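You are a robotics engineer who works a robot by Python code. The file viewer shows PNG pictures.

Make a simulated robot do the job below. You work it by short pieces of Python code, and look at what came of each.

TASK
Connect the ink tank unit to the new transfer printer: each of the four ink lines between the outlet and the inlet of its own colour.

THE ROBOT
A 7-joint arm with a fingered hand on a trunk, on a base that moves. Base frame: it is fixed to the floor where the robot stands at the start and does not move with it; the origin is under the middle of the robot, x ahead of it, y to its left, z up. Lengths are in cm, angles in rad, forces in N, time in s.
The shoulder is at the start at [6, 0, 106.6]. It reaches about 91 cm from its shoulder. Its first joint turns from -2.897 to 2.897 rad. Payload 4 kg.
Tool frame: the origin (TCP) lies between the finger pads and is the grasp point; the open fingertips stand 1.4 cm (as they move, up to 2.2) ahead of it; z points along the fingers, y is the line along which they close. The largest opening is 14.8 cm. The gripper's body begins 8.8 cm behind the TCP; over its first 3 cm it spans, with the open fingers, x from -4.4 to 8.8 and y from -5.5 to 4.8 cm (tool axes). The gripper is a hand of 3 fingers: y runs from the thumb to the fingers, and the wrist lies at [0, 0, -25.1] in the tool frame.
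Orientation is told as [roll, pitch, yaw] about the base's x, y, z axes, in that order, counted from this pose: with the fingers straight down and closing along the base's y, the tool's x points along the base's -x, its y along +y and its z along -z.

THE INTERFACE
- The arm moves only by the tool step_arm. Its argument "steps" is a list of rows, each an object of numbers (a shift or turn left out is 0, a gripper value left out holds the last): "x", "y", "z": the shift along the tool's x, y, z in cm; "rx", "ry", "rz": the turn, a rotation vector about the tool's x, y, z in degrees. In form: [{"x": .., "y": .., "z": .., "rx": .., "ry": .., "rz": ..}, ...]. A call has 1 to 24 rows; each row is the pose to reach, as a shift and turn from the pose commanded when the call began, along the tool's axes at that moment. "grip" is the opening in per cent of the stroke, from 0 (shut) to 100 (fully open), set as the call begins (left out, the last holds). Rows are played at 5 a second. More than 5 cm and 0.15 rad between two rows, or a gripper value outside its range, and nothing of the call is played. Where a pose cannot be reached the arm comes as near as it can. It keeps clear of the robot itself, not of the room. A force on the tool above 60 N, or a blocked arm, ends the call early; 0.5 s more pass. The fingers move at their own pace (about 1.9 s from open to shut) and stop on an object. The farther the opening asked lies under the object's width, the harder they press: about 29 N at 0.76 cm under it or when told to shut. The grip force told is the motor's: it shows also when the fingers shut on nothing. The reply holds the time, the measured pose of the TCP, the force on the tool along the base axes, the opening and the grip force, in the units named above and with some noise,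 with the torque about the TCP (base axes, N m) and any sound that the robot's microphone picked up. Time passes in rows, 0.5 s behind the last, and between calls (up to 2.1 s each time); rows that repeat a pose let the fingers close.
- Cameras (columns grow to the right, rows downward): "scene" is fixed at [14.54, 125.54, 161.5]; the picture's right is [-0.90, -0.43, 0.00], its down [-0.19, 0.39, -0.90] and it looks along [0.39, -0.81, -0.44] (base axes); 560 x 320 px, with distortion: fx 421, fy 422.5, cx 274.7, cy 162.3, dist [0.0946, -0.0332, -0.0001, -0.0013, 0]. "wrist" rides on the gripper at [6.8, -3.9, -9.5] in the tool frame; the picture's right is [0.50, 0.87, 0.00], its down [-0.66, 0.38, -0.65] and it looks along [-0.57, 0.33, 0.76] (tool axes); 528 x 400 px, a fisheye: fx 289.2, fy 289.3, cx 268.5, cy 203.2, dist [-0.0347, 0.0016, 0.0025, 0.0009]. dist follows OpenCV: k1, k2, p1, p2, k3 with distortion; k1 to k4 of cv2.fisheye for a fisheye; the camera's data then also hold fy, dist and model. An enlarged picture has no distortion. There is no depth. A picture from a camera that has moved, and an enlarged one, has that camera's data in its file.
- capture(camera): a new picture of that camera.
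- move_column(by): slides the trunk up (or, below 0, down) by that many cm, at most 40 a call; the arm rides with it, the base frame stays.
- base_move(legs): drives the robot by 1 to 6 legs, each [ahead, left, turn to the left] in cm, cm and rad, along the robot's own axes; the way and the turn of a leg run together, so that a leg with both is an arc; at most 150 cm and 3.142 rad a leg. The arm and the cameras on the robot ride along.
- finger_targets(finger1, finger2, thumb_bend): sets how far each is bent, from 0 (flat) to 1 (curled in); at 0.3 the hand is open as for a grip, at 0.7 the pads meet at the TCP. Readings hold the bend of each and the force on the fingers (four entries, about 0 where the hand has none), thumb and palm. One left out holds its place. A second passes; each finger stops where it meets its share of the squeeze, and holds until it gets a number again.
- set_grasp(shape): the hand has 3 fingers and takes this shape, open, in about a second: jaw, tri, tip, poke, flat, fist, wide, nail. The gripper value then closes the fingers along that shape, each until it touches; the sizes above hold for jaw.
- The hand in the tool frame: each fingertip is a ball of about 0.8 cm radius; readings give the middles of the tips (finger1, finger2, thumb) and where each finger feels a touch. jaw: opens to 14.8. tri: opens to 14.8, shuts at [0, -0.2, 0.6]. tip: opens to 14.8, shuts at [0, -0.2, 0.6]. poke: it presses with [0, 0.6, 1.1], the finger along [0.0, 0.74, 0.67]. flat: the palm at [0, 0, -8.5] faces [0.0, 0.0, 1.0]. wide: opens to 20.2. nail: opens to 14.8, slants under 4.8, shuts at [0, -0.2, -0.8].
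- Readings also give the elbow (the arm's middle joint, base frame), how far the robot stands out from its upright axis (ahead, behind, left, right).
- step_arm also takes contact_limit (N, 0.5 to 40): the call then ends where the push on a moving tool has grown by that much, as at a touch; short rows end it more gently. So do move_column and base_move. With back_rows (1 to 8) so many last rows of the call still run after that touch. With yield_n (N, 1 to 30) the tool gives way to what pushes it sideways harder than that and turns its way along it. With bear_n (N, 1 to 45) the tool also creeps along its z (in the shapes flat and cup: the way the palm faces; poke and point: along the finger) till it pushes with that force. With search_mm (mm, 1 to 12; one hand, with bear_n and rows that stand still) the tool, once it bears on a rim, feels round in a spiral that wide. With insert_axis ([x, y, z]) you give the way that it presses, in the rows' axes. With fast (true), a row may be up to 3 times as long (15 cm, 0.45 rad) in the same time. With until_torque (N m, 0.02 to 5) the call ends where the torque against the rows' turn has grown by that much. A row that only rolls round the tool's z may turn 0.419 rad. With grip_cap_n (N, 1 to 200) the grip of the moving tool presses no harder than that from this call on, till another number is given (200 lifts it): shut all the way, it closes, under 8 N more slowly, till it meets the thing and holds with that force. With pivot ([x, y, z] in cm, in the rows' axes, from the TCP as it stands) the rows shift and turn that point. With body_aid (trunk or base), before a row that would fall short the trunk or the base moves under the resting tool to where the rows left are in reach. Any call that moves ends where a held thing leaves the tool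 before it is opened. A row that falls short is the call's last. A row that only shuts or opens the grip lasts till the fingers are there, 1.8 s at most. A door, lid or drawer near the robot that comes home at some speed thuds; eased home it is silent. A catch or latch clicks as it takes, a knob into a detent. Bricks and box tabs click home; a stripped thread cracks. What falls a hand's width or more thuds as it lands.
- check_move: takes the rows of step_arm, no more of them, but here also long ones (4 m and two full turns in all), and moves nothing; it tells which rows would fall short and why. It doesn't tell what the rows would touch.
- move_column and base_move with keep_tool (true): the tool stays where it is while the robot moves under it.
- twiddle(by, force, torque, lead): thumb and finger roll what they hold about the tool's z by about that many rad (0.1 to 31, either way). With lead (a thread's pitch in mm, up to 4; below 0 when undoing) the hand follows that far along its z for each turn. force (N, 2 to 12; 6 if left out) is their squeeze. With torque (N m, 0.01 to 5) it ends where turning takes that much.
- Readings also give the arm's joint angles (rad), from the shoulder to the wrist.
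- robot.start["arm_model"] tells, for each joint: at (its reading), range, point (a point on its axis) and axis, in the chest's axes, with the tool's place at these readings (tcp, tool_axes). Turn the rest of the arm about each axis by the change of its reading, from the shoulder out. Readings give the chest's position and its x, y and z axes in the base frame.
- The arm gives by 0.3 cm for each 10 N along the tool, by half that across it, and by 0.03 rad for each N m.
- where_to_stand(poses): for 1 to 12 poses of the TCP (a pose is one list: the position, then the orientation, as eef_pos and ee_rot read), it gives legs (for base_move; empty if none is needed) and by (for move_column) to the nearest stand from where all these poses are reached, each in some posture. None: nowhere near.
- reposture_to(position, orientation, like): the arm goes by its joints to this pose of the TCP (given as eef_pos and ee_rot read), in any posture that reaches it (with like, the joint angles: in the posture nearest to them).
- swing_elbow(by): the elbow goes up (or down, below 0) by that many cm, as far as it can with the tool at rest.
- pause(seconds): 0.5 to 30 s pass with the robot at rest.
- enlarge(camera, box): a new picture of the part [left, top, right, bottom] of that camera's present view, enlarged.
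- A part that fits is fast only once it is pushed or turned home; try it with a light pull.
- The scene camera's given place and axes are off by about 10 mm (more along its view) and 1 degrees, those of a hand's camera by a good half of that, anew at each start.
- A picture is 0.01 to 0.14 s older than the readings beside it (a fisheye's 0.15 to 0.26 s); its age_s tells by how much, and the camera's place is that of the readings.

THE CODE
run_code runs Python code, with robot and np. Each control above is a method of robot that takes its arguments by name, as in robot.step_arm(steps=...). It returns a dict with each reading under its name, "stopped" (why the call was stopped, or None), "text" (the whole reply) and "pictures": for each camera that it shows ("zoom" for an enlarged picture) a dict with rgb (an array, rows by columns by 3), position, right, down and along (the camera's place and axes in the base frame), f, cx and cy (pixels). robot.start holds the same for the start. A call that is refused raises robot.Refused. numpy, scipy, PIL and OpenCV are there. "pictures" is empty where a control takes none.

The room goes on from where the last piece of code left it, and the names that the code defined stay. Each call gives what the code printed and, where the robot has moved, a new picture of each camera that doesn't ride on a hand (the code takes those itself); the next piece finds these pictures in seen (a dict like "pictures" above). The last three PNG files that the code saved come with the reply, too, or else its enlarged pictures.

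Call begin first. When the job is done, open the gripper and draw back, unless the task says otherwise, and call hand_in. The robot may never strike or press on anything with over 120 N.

Request:
begin()

```text
The code runs in /workdir/runs/start0.
time_s: 0.0
eef_pos: [25.64, -22.18, 120.32]
ee_rot: [0.0, 0.001, -0.001]
ft_force: [0.9, -0.4, 0.4]
torque: [0.02, -0.05, 0.0]
opening: 14.8
gripper_force: 0.0
shape: jaw
bend: [0.3, 0.3, 0.3]
finger forces: [0.0, 0.1, 0.0, 0.0, 0.0, 0.0]
fingertips: [[7.14, 4.13, 0.57], [-7.14, 4.02, 0.63], [-0.06, -8.16, 0.53]]
joint angles: [-0.15, -0.281, -0.761, 1.707, -0.192, 1.639, -2.175]
elbow: [-0.23, -3.34, 139.61]
trunk travel left (down, up): [-50.1, 8.9]
robot x, y, heading: [-0.1, -0.13, 0.004]
stands out: [33.9, 28.5, 31.8, 31.4]
chest position: [0.11, 0.02, 106.43]
chest axes: [[1.0, 0.0, 0.0], [0.0, 1.0, 0.0], [0.0, 0.0, 1.0]]
at 0 s; pictures: scene
```

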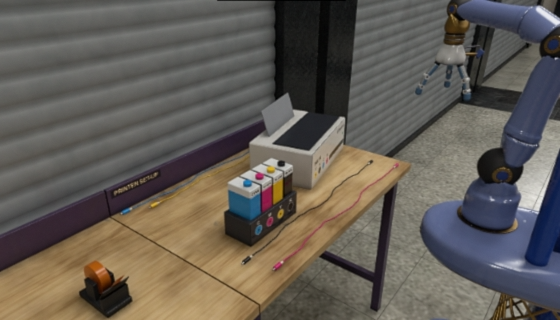

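```python
import pprint
print(robot.start.keys())
pprint.pprint(robot.start['arm_model'])
for k,v in robot.start['pictures'].items():
    print(k,{a:b for a,b in v.items() if a!='rgb'})
r=robot.enlarge(camera='scene',box=[200,130,420,290])
r=robot.enlarge(camera='scene',box=[100,140,280,250])
r=robot.capture(camera='wrist')
print(r['text'])
from PIL import Image
print({a:b for a,b in r['pictures']['wrist'].items() if a!='rgb'})
```

```text
dict_keys(['stopped', 'text', 'time_s', 'eef_pos', 'ee_rot', 'ft_force', 'torque', 'opening', 'gripper_force', 'shape', 'bend', 'finger forces', 'fingertips', 'joint angles', 'elbow', 'trunk travel left (down, up)', 'robot x, y, heading', 'stands out', 'chest position', 'chest axes', 'pictures', 'arm_model'])
{'at': [-0.15045, -0.28047, -0.76096, 1.70728, -0.19268, 1.63869, -2.17485],
 'axis': [[0.0, 0.0, -1.0],
          [-0.1498, 0.9887, 0.0],
          [-0.2737, -0.0415, 0.9609],
          [0.5467, 0.8152, 0.1909],
          [0.8212, -0.5666, 0.0679],
          [0.5679, 0.8231, 0.0],
          [0.0, 0.0, -1.0]],
 'point': [[6.0, 0.0, -16.17],
           [6.0, 0.0, 0.02],
           [3.24, -0.42, 9.72],
           [-0.32, -3.51, 33.1],
           [7.58, -9.81, 37.37],
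           [25.64, -22.27, 38.87],
           [25.64, -22.27, 31.87]],
 'range': [[-2.86234, 2.86234],
           [-1.46608, 2.05949],
           [-2.56563, 2.56563],
           [0.03491, 2.56563],
           [-2.86234, 2.86234],
           [-2.00713, 2.00713],
           [-3.00197, 3.00197]],
 'slides': [False, False, False, False, False, False, False],
 'tcp': [25.64, -22.27, 13.8],
 'tool_axes': [[-1.0, -0.0001, 0.0], [-0.0001, 1.0, 0.0], [0.0, 0.0, -1.0]]}
scene {'position': array([ 14.54, 125.54, 161.5 ]), 'right': array([-0.9018, -0.4322,  0.    ]), 'down': array([-0.1891,  0.3946, -0.8992]), 'along': array([ 0.3887, -0.8109, -0.4375]), 'f': 421.0, 'cx': 274.7, 'cy': 162.3, 'fy': 422.5, 'dist': array([ 0.0946, -0.0332, -0.0001, -0.0013,  0.    ]), 'model': 'radial', 'age_s': 0.043}
wrist {'position': array([ 18.75, -26.16, 129.9 ]), 'right': array([-4.999e-01,  8.661e-01, -4.000e-04]), 'down': array([0.6549, 0.3782, 0.6542]), 'along': array([ 0.5668,  0.3268, -0.7563]), 'f': 289.2, 'cx': 268.5, 'cy': 203.2, 'fy': 289.3, 'dist': array([-0.0347,  0.0016,  0.0025,  0.0009]), 'model': 'fisheye', 'age_s': 0.183}
taken
{'position': array([ 18.75, -26.16, 129.9 ]), 'right': array([-4.999e-01,  8.661e-01, -4.000e-04]), 'down': array([0.6549, 0.3782, 0.6542]), 'along': array([ 0.5668,  0.3268, -0.7563]), 'f': 289.2, 'cx': 268.5, 'cy': 203.2, 'fy': 289.3, 'dist': array([-0.0347,  0.0016,  0.0025,  0.0009]), 'model': 'fisheye', 'age_s': 0.183}
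at 0 s; pictures: 002_zoom.png, 003_zoom.png
```

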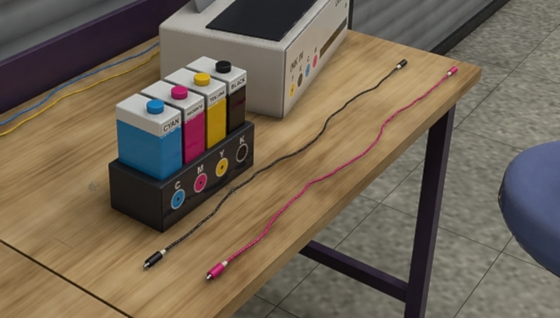

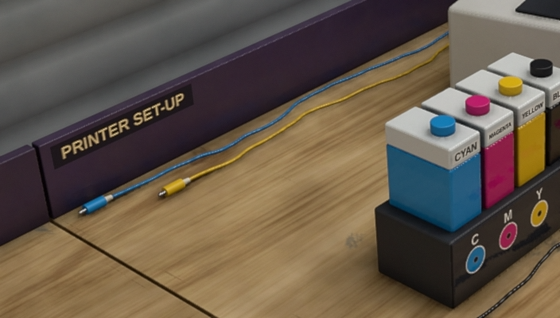

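```python
from PIL import Image
def save(p,name,scale=1):
    im=Image.fromarray(np.asarray(p['rgb']).astype(np.uint8))
    if scale!=1: im=im.resize((int(im.width*scale),int(im.height*scale)),Image.LANCZOS)
    im.save(name)
save(r['pictures']['wrist'],'w.png',2)
r=robot.enlarge(camera='scene',box=[280,130,374,184]); save(r['pictures']['zoom'],'a.png',2)
print({a:b for a,b in r['pictures']['zoom'].items() if a!='rgb'})
r=robot.enlarge(camera='scene',box=[220,200,340,275]); save(r['pictures']['zoom'],'b.png',2)
```

```text
{'position': array([ 14.54, 125.54, 161.5 ]), 'right': array([-0.9018, -0.4322,  0.    ]), 'down': array([-0.1891,  0.3946, -0.8992]), 'along': array([ 0.3887, -0.8109, -0.4375]), 'f': 2490.6, 'cx': -28.4, 'cy': 190.3, 'age_s': 0.043}
at 0 s; pictures: w.png, a.png, b.png
```

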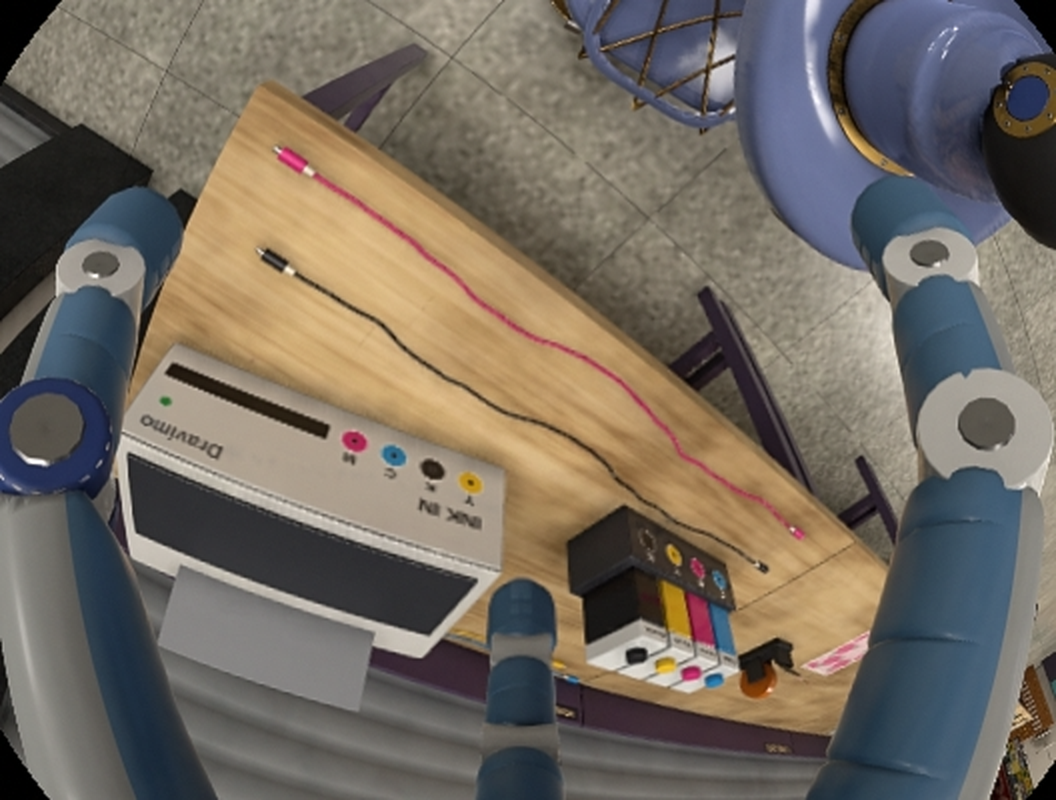

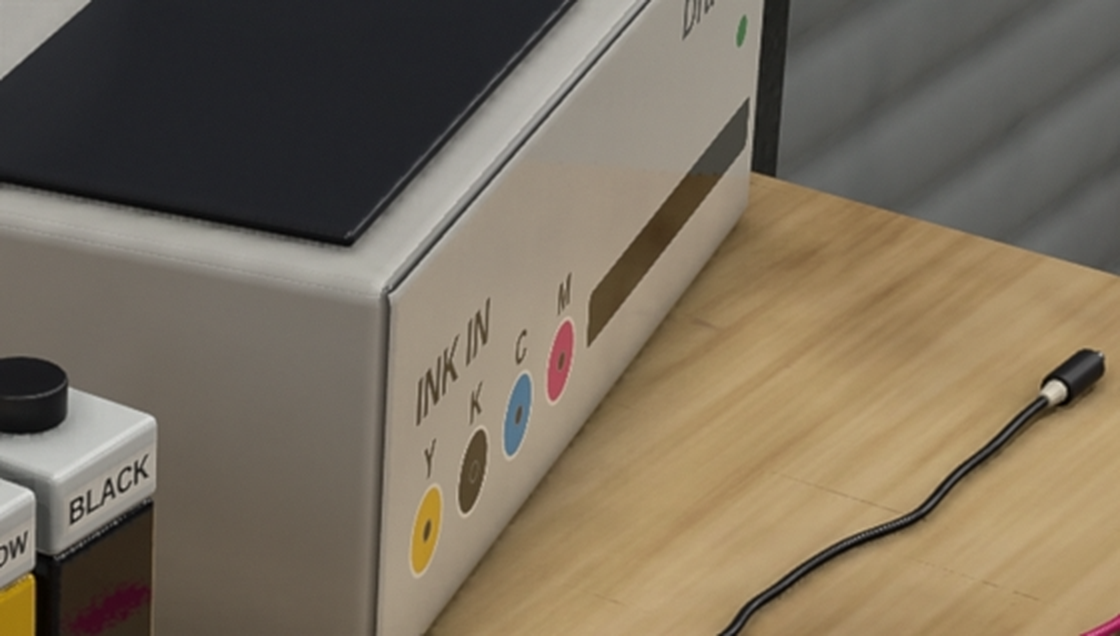

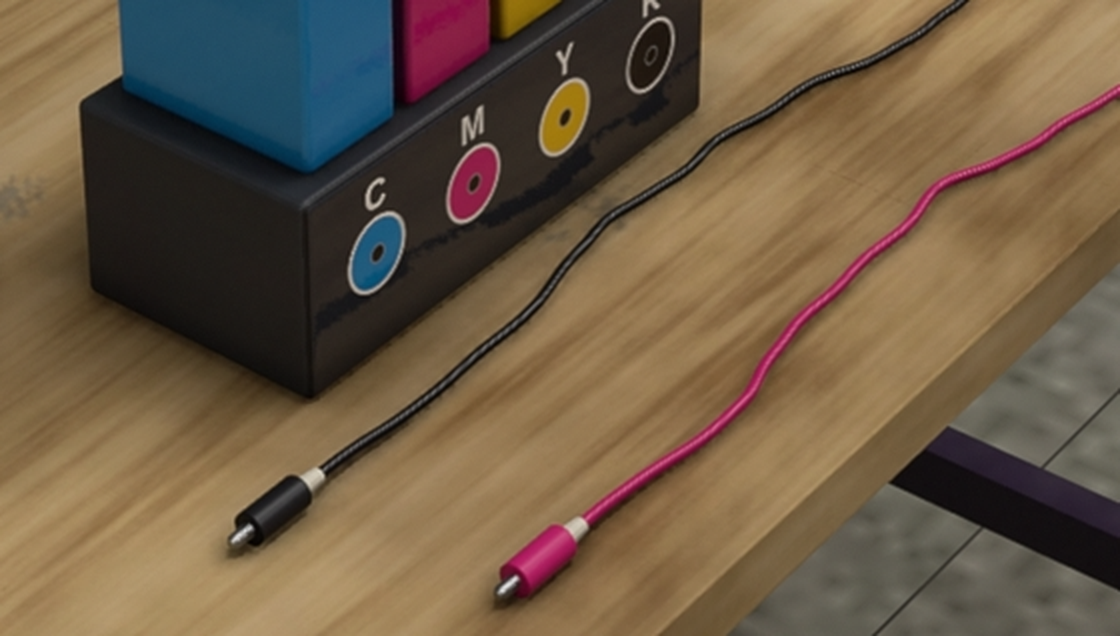

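```python
import cv2
from scipy.spatial.transform import Rotation as Rot
np.set_printoptions(precision=2,suppress=True,linewidth=150)
R0=np.diag([-1.,1,-1])
def rpy2R(e): return Rot.from_euler('xyz',e).as_matrix()@R0
def R2rpy(R): return Rot.from_matrix(R@R0.T).as_euler('xyz')
def camR(p):
    M=np.array([p['right'],p['down'],p['along']],float).T
    u,s,vt=np.linalg.svd(M); return u@vt
def ray(p,uv):
    K=np.array([[p['f'],0,p['cx']],[0,p.get('fy',p['f']),p['cy']],[0,0,1.]])
    pt=np.array(uv,float).reshape(1,1,2)
    m=p.get('model')
    if m=='fisheye': n=cv2.fisheye.undistortPoints(pt,K,np.array(p['dist'],float))[0,0]
    elif m=='radial': n=cv2.undistortPoints(pt,K,np.array(p['dist'],float))[0,0]
    else: n=np.array([(uv[0]-p['cx'])/p['f'],(uv[1]-p['cy'])/p.get('fy',p['f'])])
    d=camR(p)@np.array([n[0],n[1],1.]); return np.array(p['position'],float),d/np.linalg.norm(d)
def proj(p,X):
    X=np.atleast_2d(np.array(X,float)); Xc=(X-np.array(p['position']))@camR(p)
    K=np.array([[p['f'],0,p['cx']],[0,p.get('fy',p['f']),p['cy']],[0,0,1.]])
    m=p.get('model')
    if m=='fisheye': uv=cv2.fisheye.projectPoints(Xc.reshape(-1,1,3),np.zeros(3),np.zeros(3),K,np.array(p['dist'],float))[0]
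    elif m=='radial': uv=cv2.projectPoints(Xc.reshape(-1,1,3),np.zeros(3),np.zeros(3),K,np.array(p['dist'],float))[0]
    else: uv=cv2.projectPoints(Xc.reshape(-1,1,3),np.zeros(3),np.zeros(3),K,np.zeros(5))[0]
    return uv.reshape(-1,2)
def tri(rays):
    A=np.zeros((3,3));b=np.zeros(3)
    for o,d in rays:
        P=np.eye(3)-np.outer(d,d);A+=P;b+=P@o
    X=np.linalg.solve(A,b)
    return X,[float(np.round(np.linalg.norm((np.eye(3)-np.outer(d,d))@(X-o)),2)) for o,d in rays]
def onz(p,uv,z):
    o,d=ray(p,uv); return o+d*(z-o[2])/d[2]
S0=robot.start['pictures']['scene'];W0=robot.start['pictures']['wrist']
pairs={'M right':((397,166),(291/2,159/2)),'K right':((370.5,162),(273/2,259/2)),'K left':((246.5,260),(762/2,567/2)),'M left':((277.5,266),(797/2,533/2)),
'pY':((280+427/11.9,130+530/11.8),(471/2,483/2)),'pM':((280+561/11.9,130+360/11.8),(354/2,441/2)),
'tC':((220+377/9.33,200+253/8.48),(719/2,581/2)),'corner':((410,167),(265/2,82/2))}
z=r['pictures']['zoom']
for k,(a,b) in pairs.items(): print(k,tri([ray(S0,a),ray(W0,b)]))
print('tC',tri([ray(z,(377/2,253/2)),ray(W0,(719/2,581/2))]))
print('tK',tri([ray(z,(651/2,55/2)),ray(W0,(647/2,542/2))]))
print('Kpl',tri([ray(z,(273/2,510/2)),ray(W0,(762/2,567/2))]))
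print('Mpl',tri([ray(z,(540/2,560/2)),ray(W0,(797/2,533/2))]))
```

```text
M right (array([ 38.02, -38.16,  83.93]), [1.38, 1.38])
K right (array([ 48.27, -36.64,  84.23]), [1.06, 1.06])
K left (array([64.31, 41.21, 83.26]), [0.49, 0.49])
M left (array([55.26, 39.65, 83.19]), [0.56, 0.56])
pY (array([62.2 , -8.88, 87.96]), [0.84, 0.84])
pM (array([ 62.42, -22.28,  88.21]), [0.9, 0.9])
tC (array([65.15, 31.22, 87.43]), [0.85, 0.85])
corner (array([ 33.4 , -43.96,  81.59]), [1.15, 1.15])
tC (array([65.5 , 31.45, 87.36]), [0.66, 0.66])
tK (array([62.08, 15.19, 87.52]), [0.8, 0.8])
Kpl (array([64.33, 41.24, 83.24]), [0.49, 0.49])
Mpl (array([55.23, 39.62, 83.21]), [0.58, 0.58])
at 0 s; pictures: none, as the robot has not moved
```

```python
ST={'last':robot.start}
def upd(r):
    if 'eef_pos' in r: ST['last']=r
    return r
def pose():
    r=ST['last']; return np.array(r['eef_pos'],float),rpy2R(r['ee_rot'])
def brief(r,extra=()):
    print('t',r.get('time_s'),'pos',r['eef_pos'],'rot',r['ee_rot'],'F',r['ft_force'],'open',r['opening'],'gf',r['gripper_force'],'stop',r['stopped'],*[(k,r.get(k)) for k in extra])
def mkrows(p0,Ra,path,step=3.0,astep=0.1):
    rows=[];pp,Rp=p0,Ra
    for p,R in path:
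        p=np.array(p,float)
        rv=Rot.from_matrix(Rp.T@R).as_rotvec()
        n=max(1,int(np.ceil(max(np.linalg.norm(p-pp)/step,np.linalg.norm(rv)/astep))))
        for i in range(1,n+1):
            q=pp+(p-pp)*i/n; Q=Rp@Rot.from_rotvec(rv*i/n).as_matrix()
            rows.append((q,Q))
        pp,Rp=p,R
    return rows
def torows(p0,Ra,poses):
    out=[]
    for q,Q in poses:
        d=Ra.T@(q-p0); v=np.degrees(Rot.from_matrix(Ra.T@Q).as_rotvec())
        out.append(dict(x=float(d[0]),y=float(d[1]),z=float(d[2]),rx=float(v[0]),ry=float(v[1]),rz=float(v[2])))
    return out
def check(p,R):
    p0,Ra=pose()
    r=robot.check_move(steps=torows(p0,Ra,[(np.array(p,float),R)])); return r['text']
def go(p,R=None,step=3.0,astep=0.1,hold=0,quiet=False,**kw):
    p0,Ra=pose()
    if R is None: R=Ra
    poses=mkrows(p0,Ra,[(p,R)],step,astep)
    poses+= [poses[-1]]*hold
    while poses:
        p0,Ra=pose()
        ch,poses=poses[:24],poses[24:]
        r=upd(robot.step_arm(steps=torows(p0,Ra,ch),**kw))
        if r['stopped']: break
    if not quiet or r['stopped']: brief(r)
    return r
def cap(name=None,scale=2):
    r=robot.capture(camera='wrist'); p=r['pictures']['wrist']
    if name: save(p,name,scale)
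    return p
def zoom(cam,box,name=None,scale=2):
    r=robot.enlarge(camera=cam,box=[float(b) for b in box]); p=r['pictures']['zoom']
    if name: save(p,name,scale)
    return p
print(check([50,0,122],rpy2R([0,0,0])))
print(check([60,10,122],rpy2R([0,0,-0.5])))
for i in range(3):
    r=upd(robot.pause(seconds=0.5)); brief(r)
print(r['text'])
```

```text
every row is in reach
fingertips at the last pose, as now bent (base frame): [[42.9, 4.0, 121.4], [57.1, 4.0, 121.4], [50.0, -8.3, 121.4]]
would fall short: row 1 (row 1: joint 6 at its end (1 is at the shoulder); short by 3.0 cm and 0.035 rad; the last pose is in reach with the trunk moved by 5.0 cm; with body_aid the robot looks for a place from which the rows are in reach)
fingertips at the last pose, as now bent (base frame): [[55.7, 16.9, 121.4], [68.2, 10.1, 121.5], [56.0, 2.7, 121.4]]
t 0.5 pos [25.64, -22.19, 120.32] rot [0.0, 0.001, -0.001] F [-0.5, 0.0, 0.7] open 14.8 gf 0.0 stop None
t 1.0 pos [25.64, -22.19, 120.32] rot [0.0, 0.001, -0.001] F [0.1, 0.4, -0.7] open 14.8 gf 0.1 stop None
t 1.5 pos [25.64, -22.19, 120.32] rot [0.0, 0.001, -0.001] F [-0.7, 0.1, -0.7] open 14.8 gf 0.0 stop None
time_s: 1.5
eef_pos: [25.64, -22.19, 120.32]
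ee_rot: [0.0, 0.001, -0.001]
ft_force: [-0.7, 0.1, -0.7]
mean force: [-0.03, 0.04, 0.07]
torque: [0.0, 0.01, -0.02]
opening: 14.8
gripper_force: 0.0
shape: jaw
bend: [0.3, 0.3, 0.3]
finger forces: [0.1, 0.0, 0.0, 0.0, 0.0, 0.1]
fingertips: [[7.14, 4.13, 0.57], [-7.14, 4.02, 0.63], [-0.06, -8.16, 0.53]]
joint angles: [-0.15, -0.281, -0.761, 1.707, -0.192, 1.639, -2.175]
elbow: [-0.23, -3.34, 139.61]
trunk travel left (down, up): [-50.1, 8.9]
robot x, y, heading: [-0.1, -0.13, 0.004]
stands out: [33.9, 28.5, 31.8, 31.4]
chest position: [0.11, 0.02, 106.43]
chest axes: [[1.0, 0.0, 0.0], [0.0, 1.0, 0.0], [0.0, 0.0, 1.0]]
at 2 s; pictures: scene
```

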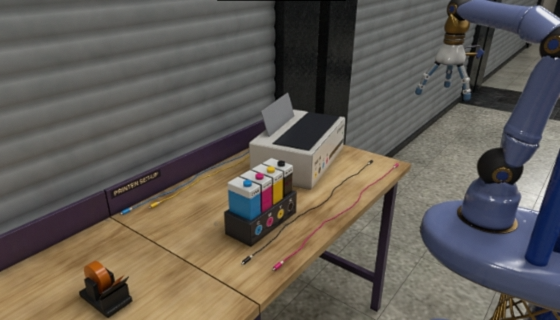

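```python
r=go([48,0,118],rpy2R([0,0,0]))
W1=cap('w1.png')
r=go([62,5,118],rpy2R([0,-0.1,-0.5]))
print(r['text'])
W2=cap('w2.png')
```

```text
t 4.2 pos [47.87, -0.15, 118.16] rot [-0.002, 0.003, -0.001] F [0.4, 0.1, 0.2] open 14.8 gf 0.0 stop None
t 5.8 pos [62.12, 5.05, 117.9] rot [0.006, -0.102, -0.497] F [0.6, 0.0, 0.9] open 14.8 gf 0.0 stop None
time_s: 5.8
eef_pos: [62.12, 5.05, 117.9]
ee_rot: [0.006, -0.102, -0.497]
ft_force: [0.6, 0.0, 0.9]
torque: [0.0, -0.01, -0.01]
opening: 14.8
gripper_force: 0.0
shape: jaw
bend: [0.3, 0.3, 0.3]
finger forces: [0.0, 0.0, 0.0, 0.0, 0.0, 0.1]
fingertips: [[7.14, 4.13, 0.57], [-7.14, 4.02, 0.63], [-0.06, -8.16, 0.53]]
joint angles: [-0.262, 0.707, -0.429, 0.602, 0.241, 1.777, -1.075]
elbow: [30.15, 5.04, 130.2]
joints allow a turn about the tool's z of: [4.189, -1.92]
trunk travel left (down, up): [-50.1, 8.9]
robot x, y, heading: [-0.1, -0.13, 0.004]
stands out: [71.3, 28.5, 31.8, 26.1]
chest position: [0.09, 0.03, 106.43]
chest axes: [[1.0, 0.0, 0.0002], [0.0, 1.0, -0.0001], [-0.0002, 0.0001, 1.0]]
at 6 s; pictures: scene, w1.png, w2.png
```

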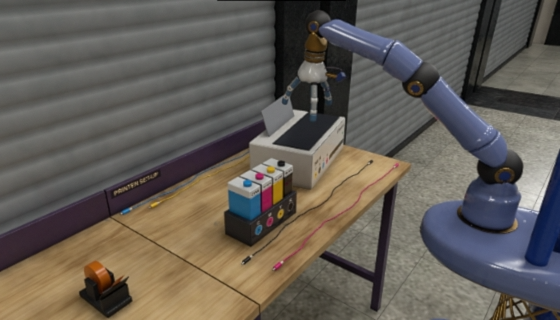

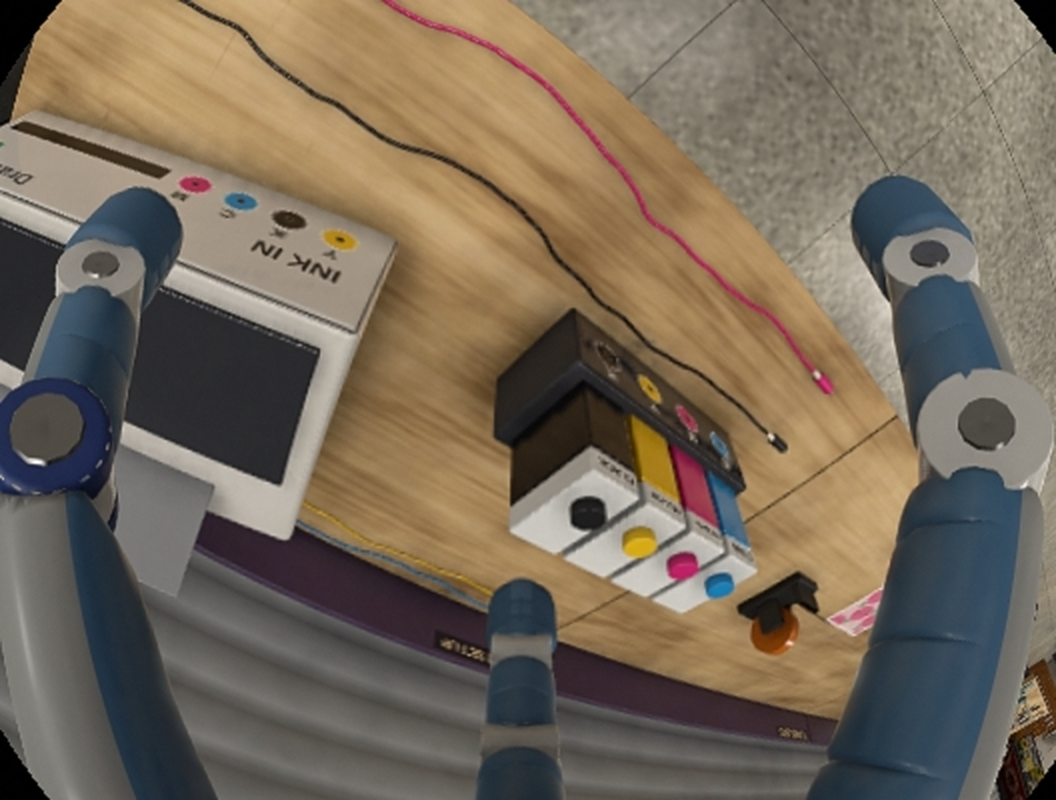

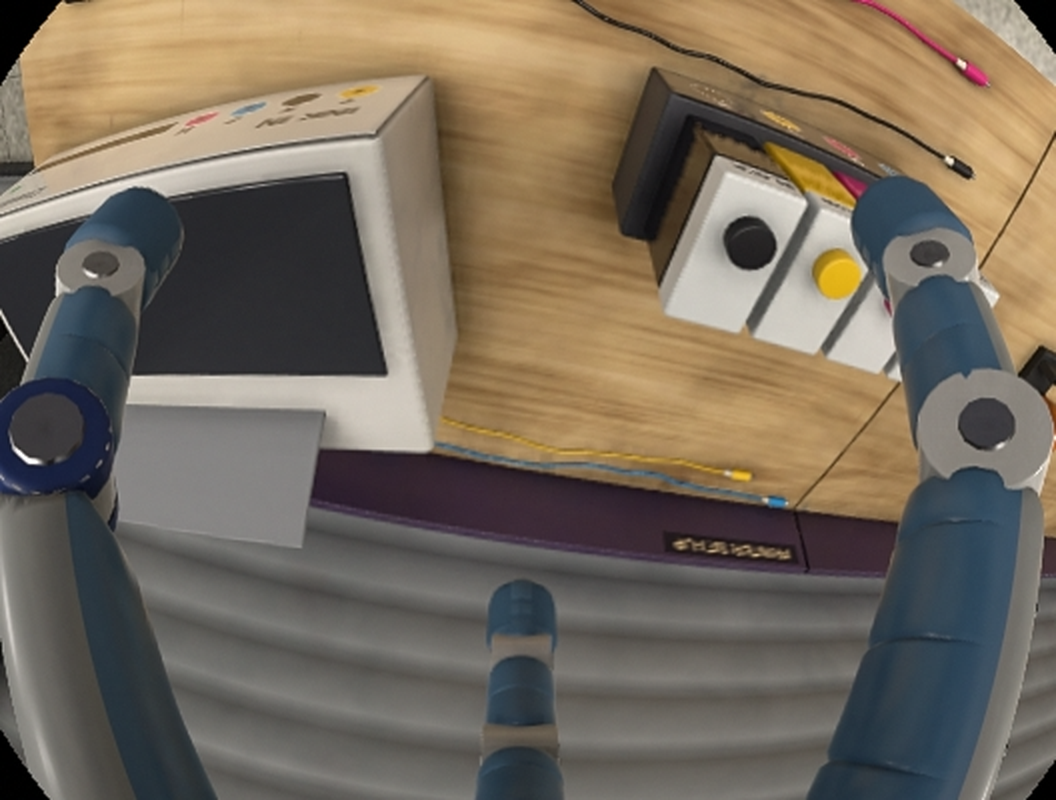

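```python
h=lambda u,v:(u/2,v/2)
print('pY',tri([ray(W0,h(471,483)),ray(W1,h(340,240)),ray(W2,h(359,92))]))
print('pM',tri([ray(W0,h(354,441)),ray(W1,h(195,185)),ray(W2,h(202,119))]))
print('pr corner bottom',tri([ray(W0,h(506,470)),ray(W1,h(398,241)),ray(W2,h(431,77))]))
print('pr corner top',tri([ray(W0,h(500,572)),ray(W1,h(359,335)),ray(W2,h(380,138))]))
print('pr back top',tri([ray(W0,h(420,657)),ray(W1,h(290,540)),ray(W2,h(433,451))]))
print('tray',tri([ray(W0,h(360,709)),ray(W1,h(177,595)),ray(W2,h(302,547))]))
print('tank corner',tri([ray(W0,h(627,507)),ray(W1,h(574,310)),ray(W2,h(655,68))]))
print('tank capK',tri([ray(W0,h(637,657)),ray(W1,h(588,515)),ray(W2,h(748,246))]))
print('Kplug',tri([ray(W0,h(762,567)),ray(W1,h(779,443)),ray(W2,h(960,168))]))
print('Mplug',tri([ray(W0,h(797,533)),ray(W1,h(824,384)),ray(W2,h(975,74))]))
print('Yplug',onz(W2,h(740,476),83.2),tri([ray(W2,h(740,476)),ray(S0,(155.5,204))]))
print('Cplug',onz(W2,h(776,502),83.2),tri([ray(W2,h(776,502)),ray(S0,(126,211))]))
print('back',onz(W2,h(797,511),82.6),onz(W2,h(440,452),82.6),tri([ray(W2,h(806,571)),ray(S0,(105,190))]))
print('front edge',onz(W0,h(270,84),82.6),onz(W0,h(853,543),82.6),onz(W1,h(897,416),82.6))
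r=go([50,25,116],rpy2R([0,0,0.4]))
for s in ['tip','nail']:
    r=upd(robot.set_grasp(shape=s))
    for g in [40,25,15,8,0]:
        r=upd(robot.step_arm(steps=[{}]*6,grip=g)); print(s,g,r['opening'],r['fingertips'],r['bend'])
        if g==8:
            p=robot.capture(camera='scene')['pictures']['scene']
            c=proj(p,np.array(r['eef_pos'])+[0,0,8])[0]
            zoom('scene',[c[0]-70,max(0,c[1]-40),c[0]+70,max(0,c[1]-40)+80],s+'.png')
            if s=='nail': cap('wn.png')
```

```text
pY (array([63.5 , -8.67, 87.94]), [0.08, 0.18, 0.14])
pM (array([ 63.98, -22.23,  88.  ]), [0.11, 0.23, 0.2])
pr corner bottom (array([63.66, -4.41, 83.83]), [0.06, 0.16, 0.15])
pr corner top (array([63.81, -4.24, 97.82]), [0.23, 0.18, 0.19])
pr back top (array([89.58, -3.45, 97.85]), [0.16, 0.24, 0.18])
tray (array([ 87.8 , -11.23, 108.52]), [0.27, 0.13, 0.15])
tank corner (array([62.17, 12.  , 83.97]), [0.09, 0.21, 0.13])
tank capK (array([ 66.66,  14.81, 102.51]), [0.06, 0.11, 0.07])
Kplug (array([64.82, 41.54, 83.52]), [0.19, 0.2, 0.14])
Mplug (array([55.71, 39.77, 83.64]), [0.23, 0.19, 0.23])
Yplug [109.54  30.8   83.2 ] (array([106.66,  29.69,  84.64]), [0.63, 0.63])
Cplug [115.25  38.13  83.2 ] (array([112.83,  37.03,  84.28]), [0.51, 0.51])
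back [118.37  42.95  82.6 ] [108.32  -7.22  82.6 ] (array([115.91,  40.9 ,  93.51]), [0.36, 0.36])
front edge [ 34.29 -43.27  82.6 ] [53.93 53.78 82.6 ] [53.99 54.45 82.6 ]
t 8.2 pos [50.11, 24.95, 116.15] rot [-0.002, 0.001, 0.4] F [0.3, 0.1, -0.1] open 14.8 gf 0.1 stop None
tip 40 5.81 [[3.13, 1.92, 0.57], [-3.13, 1.91, 0.69], [-0.05, -3.85, 0.57]] [0.54, 0.54, 0.54]
tip 25 3.68 [[2.31, 1.26, 0.54], [-2.27, 1.3, 0.61], [0.01, -2.59, 0.61]] [0.6, 0.6, 0.6]
tip 15 2.29 [[1.66, 0.88, 0.47], [-1.63, 0.86, 0.61], [0.06, -1.9, 0.57]] [0.64, 0.64, 0.64]
tip 8 1.24 [[1.11, 0.68, 0.6], [-1.19, 0.61, 0.56], [0.0, -1.36, 0.66]] [0.67, 0.67, 0.66]
tip 0 0.01 [[0.44, 0.31, 0.6], [-0.55, 0.32, 0.6], [0.08, -0.53, 0.56]] [0.71, 0.71, 0.7]
nail 40 5.89 [[3.15, 1.94, -0.1], [-3.12, 1.93, -0.24], [0.07, -3.81, -0.07]] [0.56, 0.56, 0.46]
nail 25 3.7 [[2.25, 1.36, -0.85], [-2.35, 1.4, -0.8], [-0.03, -2.61, -0.81]] [0.64, 0.64, 0.53]
nail 15 2.29 [[1.64, 0.85, -0.79], [-1.69, 1.01, -0.84], [0.05, -2.01, -0.87]] [0.7, 0.7, 0.57]
nail 8 1.11 [[1.22, 0.59, -0.86], [-1.16, 0.7, -0.85], [0.02, -1.3, -0.75]] [0.72, 0.72, 0.6]
nail 0 0.02 [[0.52, 0.42, -0.81], [-0.5, 0.38, -0.74], [0.0, -0.51, -0.88]] [0.75, 0.75, 0.83]
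at 32 s; pictures: scene, tip.png, nail.png, wn.png
```

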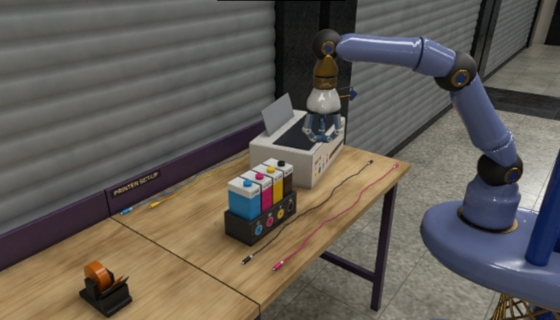

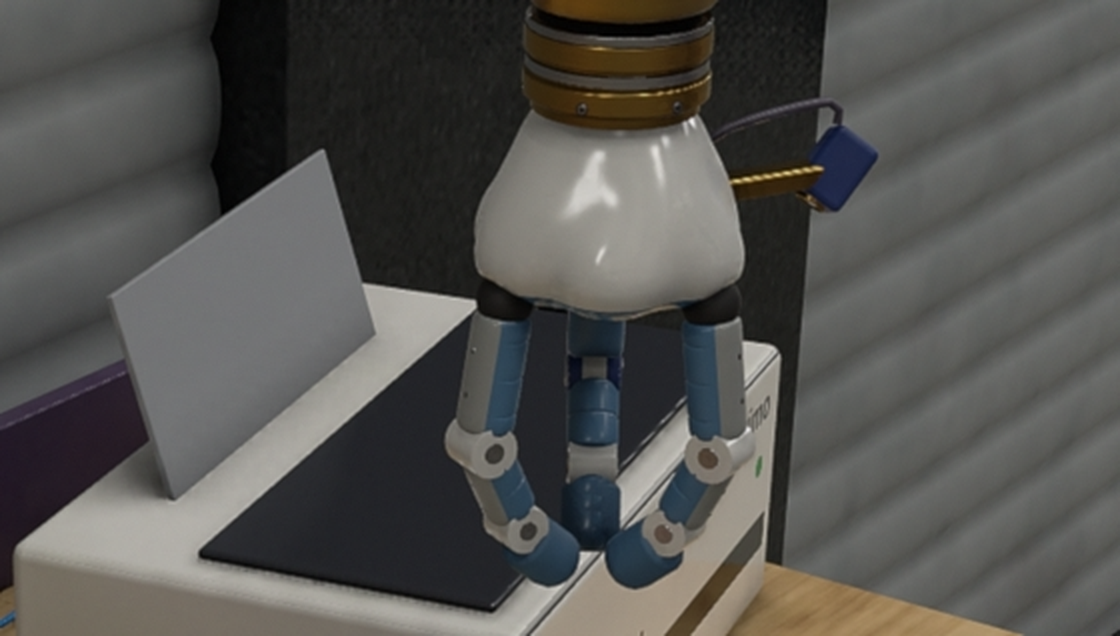

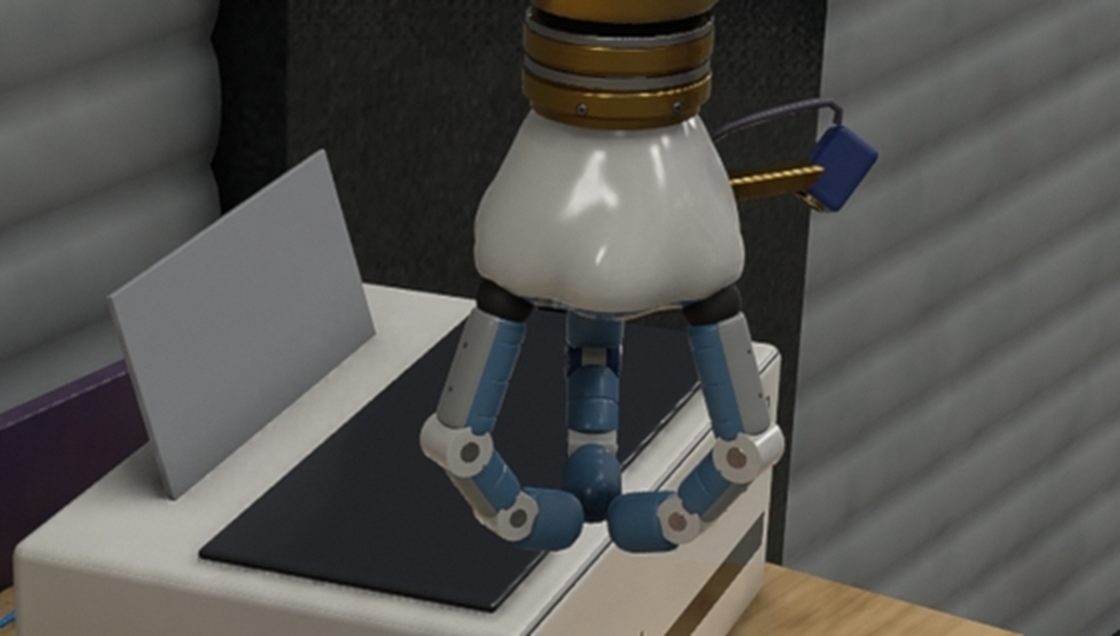

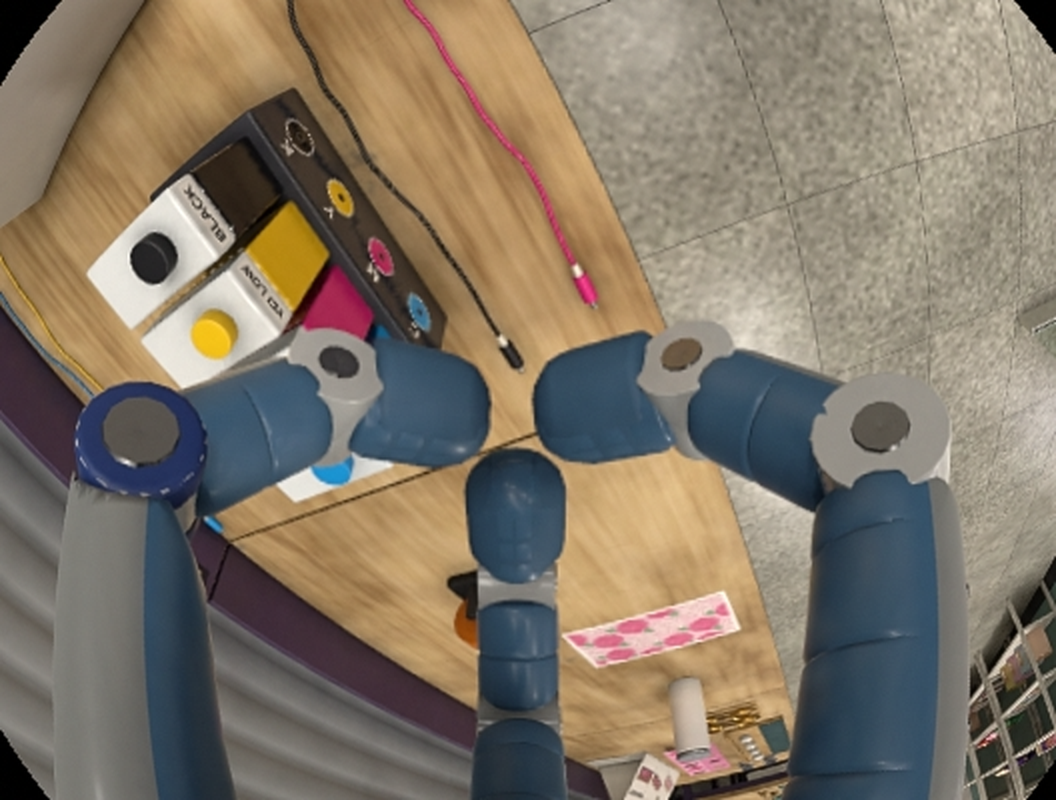

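```python
r=upd(robot.set_grasp(shape='tip'))
r=go([50,25,116],rpy2R([0,0,-1.23]),grip=25)
ims=[]
for b in [0.0,0.15,0.5,0.65,0.75,0.85,0.92,1.0]:
    r=upd(robot.finger_targets(finger1=0.58,finger2=0.58,thumb_bend=b))
    r=upd(robot.pause(seconds=1.5))
    print(b,r['bend'],r['fingertips'],r['finger forces'],r['opening'])
    p=robot.capture(camera='scene')['pictures']['scene']
    c=proj(p,np.array(r['eef_pos'])+[0,0,4])[0]
    z=zoom('scene',[c[0]-52,c[1]-30,c[0]+53,c[1]+30])
    im=np.ascontiguousarray(z['rgb']).astype(np.uint8)
    P,R=pose()
    for yy in range(-8,7,2):
        for zz in range(-8,3,2):
            u=proj(z,P+R@np.array([0,yy,zz]))[0]; cv2.circle(im,(int(u[0]),int(u[1])),1 if (yy or zz) else 3,(255,0,0),-1)
    u=proj(z,P+R@np.array(r['fingertips'][2]))[0]; cv2.circle(im,(int(u[0]),int(u[1])),3,(0,255,0),-1)
    cv2.putText(im,str(b),(5,25),0,0.8,(255,255,0),2)
    ims.append(im)
Image.fromarray(np.vstack([np.hstack(ims[0:2]),np.hstack(ims[2:4])])).save('a.png')
Image.fromarray(np.vstack([np.hstack(ims[4:6]),np.hstack(ims[6:8])])).save('b.png')
cap('w.png');
```

```text
t 36.5 pos [49.97, 25.15, 115.82] rot [-0.002, -0.002, -1.236] F [-1.0, 0.0, -0.3] open 3.8 gf 0.0 stop None
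0.0 [0.57, 0.57, 0.16] [[2.82, 1.6, 0.62], [-2.69, 1.58, 0.69], [0.0, -11.76, -1.94]] [0.0, 0.0, 0.0, 0.0, 0.0, 0.0] 12.35
0.15 [0.57, 0.57, 0.29] [[2.82, 1.6, 0.62], [-2.69, 1.58, 0.69], [-0.04, -10.18, -0.5]] [0.0, 0.0, 0.0, 0.0, 0.0, 0.0] 10.68
0.5 [0.57, 0.57, 0.5] [[2.82, 1.6, 0.62], [-2.69, 1.58, 0.69], [-0.04, -4.48, 0.61]] [0.1, 0.1, 0.0, 0.1, 0.1, 0.0] 5.24
0.65 [0.57, 0.57, 0.65] [[2.82, 1.6, 0.62], [-2.69, 1.58, 0.69], [0.03, -1.71, 0.68]] [0.0, 0.0, 0.1, 0.1, 0.1, 0.0] 2.83
0.75 [0.57, 0.57, 0.75] [[2.82, 1.6, 0.62], [-2.69, 1.58, 0.69], [-0.02, -0.05, 0.03]] [0.0, 0.1, 0.0, 0.1, 0.1, 0.1] 1.76
0.85 [0.57, 0.57, 0.9] [[2.82, 1.6, 0.62], [-2.69, 1.58, 0.69], [0.04, 1.76, -2.14]] [0.1, 0.0, 0.0, 0.0, 0.1, 0.1] 2.31
0.92 [0.57, 0.57, 0.93] [[2.82, 1.6, 0.62], [-2.69, 1.58, 0.69], [0.0, 2.34, -2.39]] [0.0, 0.1, 0.1, 0.1, 0.0, 0.1] 2.63
1.0 [0.57, 0.57, 1.0] [[2.82, 1.6, 0.62], [-2.69, 1.58, 0.69], [0.03, 2.76, -3.88]] [0.0, 0.1, 0.0, 0.0, 0.1, 0.1] 3.82
at 57 s; pictures: scene, a.png, b.png, w.png
```

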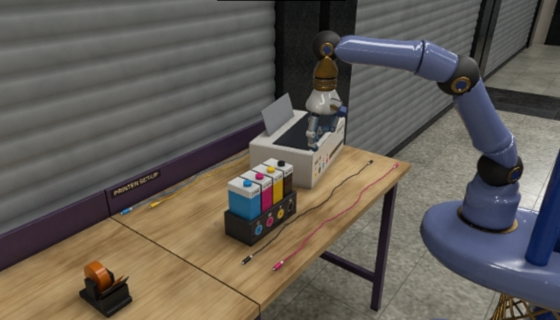

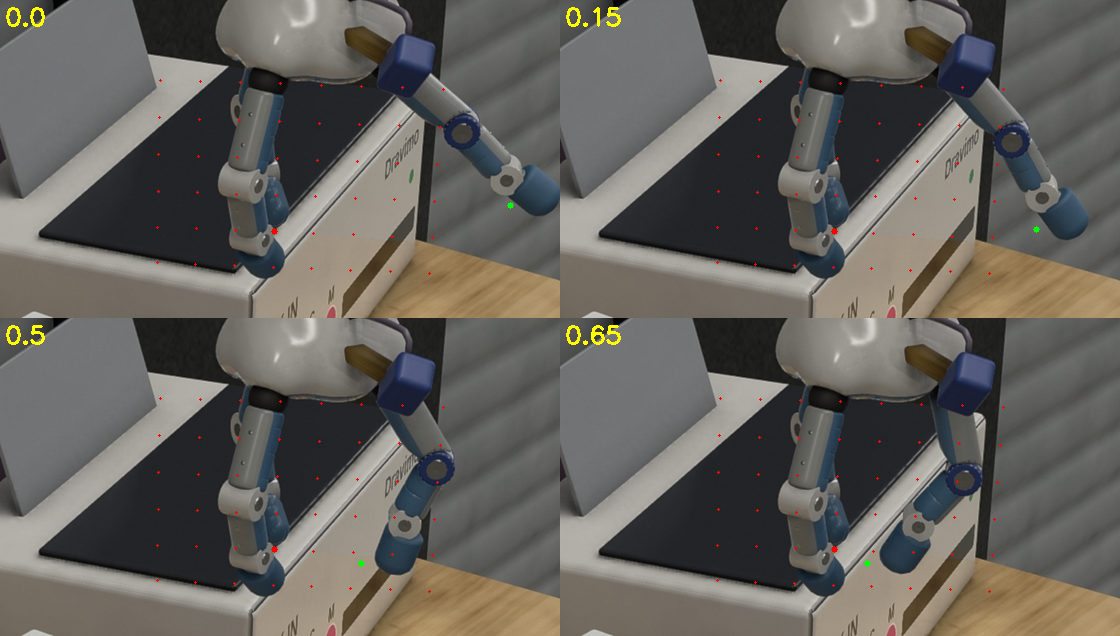

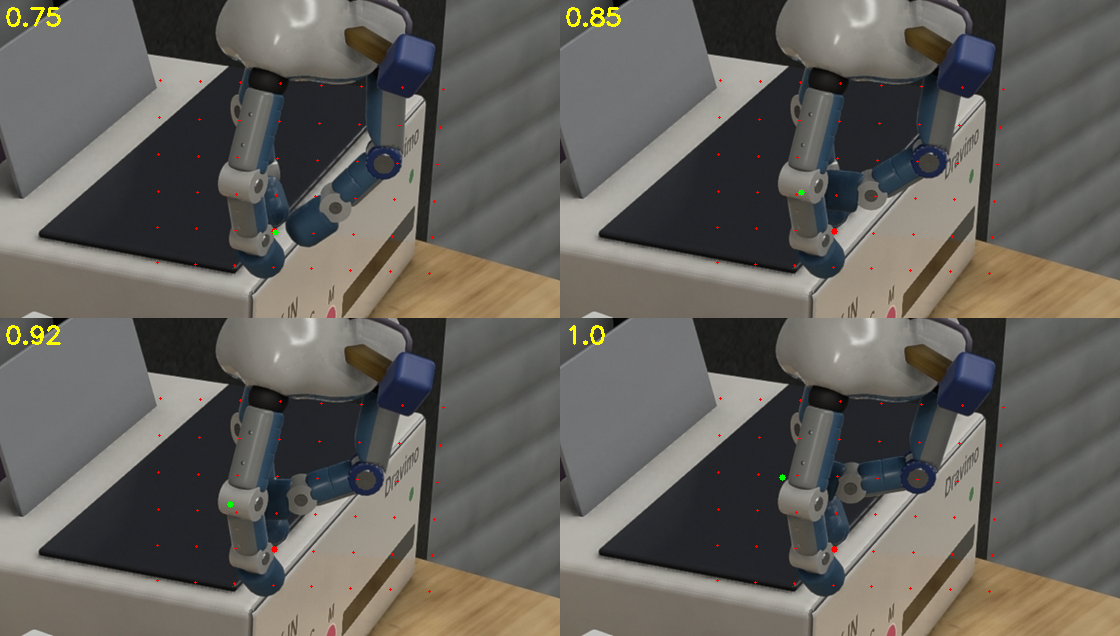

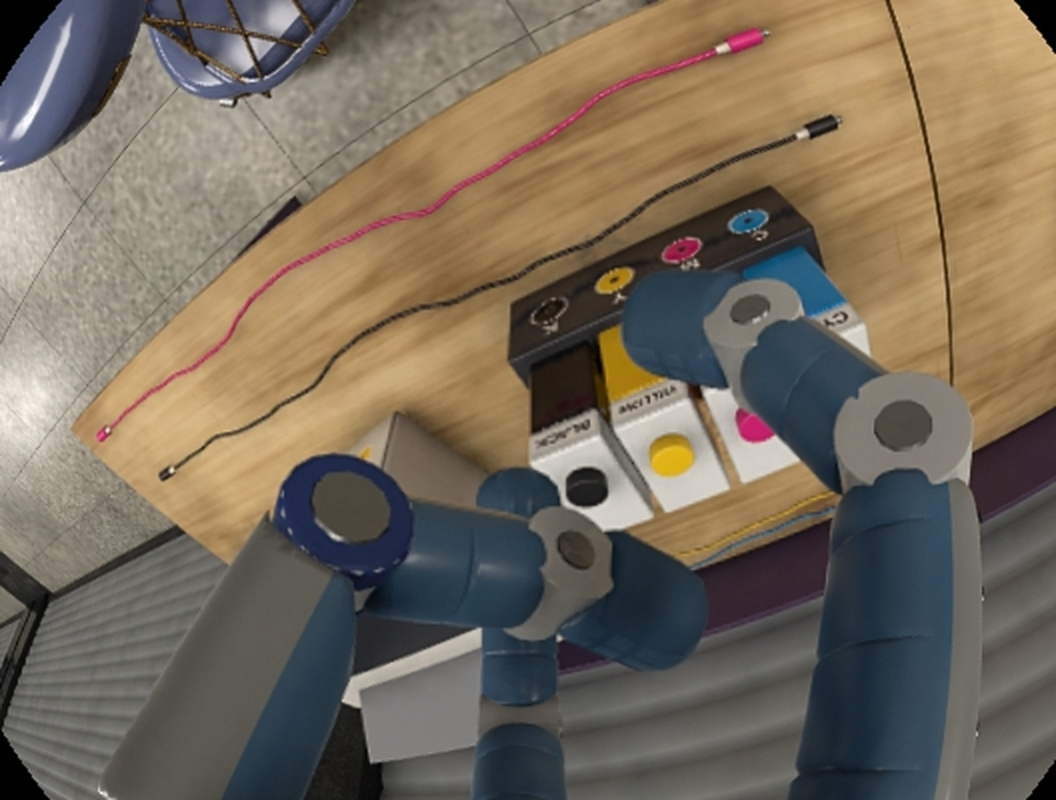

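```python
r=upd(robot.set_grasp(shape='tip'))
r=go([42,42,112],rpy2R([0,0,-2.6]))
print(r['joint angles'])
W3=cap('w.png')
z=zoom('scene',[300,160,560,320],'a.png')
r=go([36,50,100],rpy2R([0,0,-2.4]))
print(r['joint angles'],r['stands out'])
W4=cap('w2.png')
```

```text
t 61.5 pos [41.95, 41.89, 111.97] rot [0.003, 0.003, -2.596] F [-0.3, 0.0, 1.1] open 14.75 gf 0.0 stop None
[-1.178, 0.726, -0.731, 0.853, 0.459, 1.691, 1.672]
t 63.1 pos [36.09, 50.1, 99.91] rot [-0.004, 0.001, -2.404] F [-0.3, 0.4, -0.9] open 14.75 gf 0.1 stop None
[-1.344, 0.848, -0.67, 1.014, 0.496, 1.421, 1.614] [45.2, 28.5, 60.5, 26.1]
at 63 s; pictures: scene, w.png, a.png, w2.png
```

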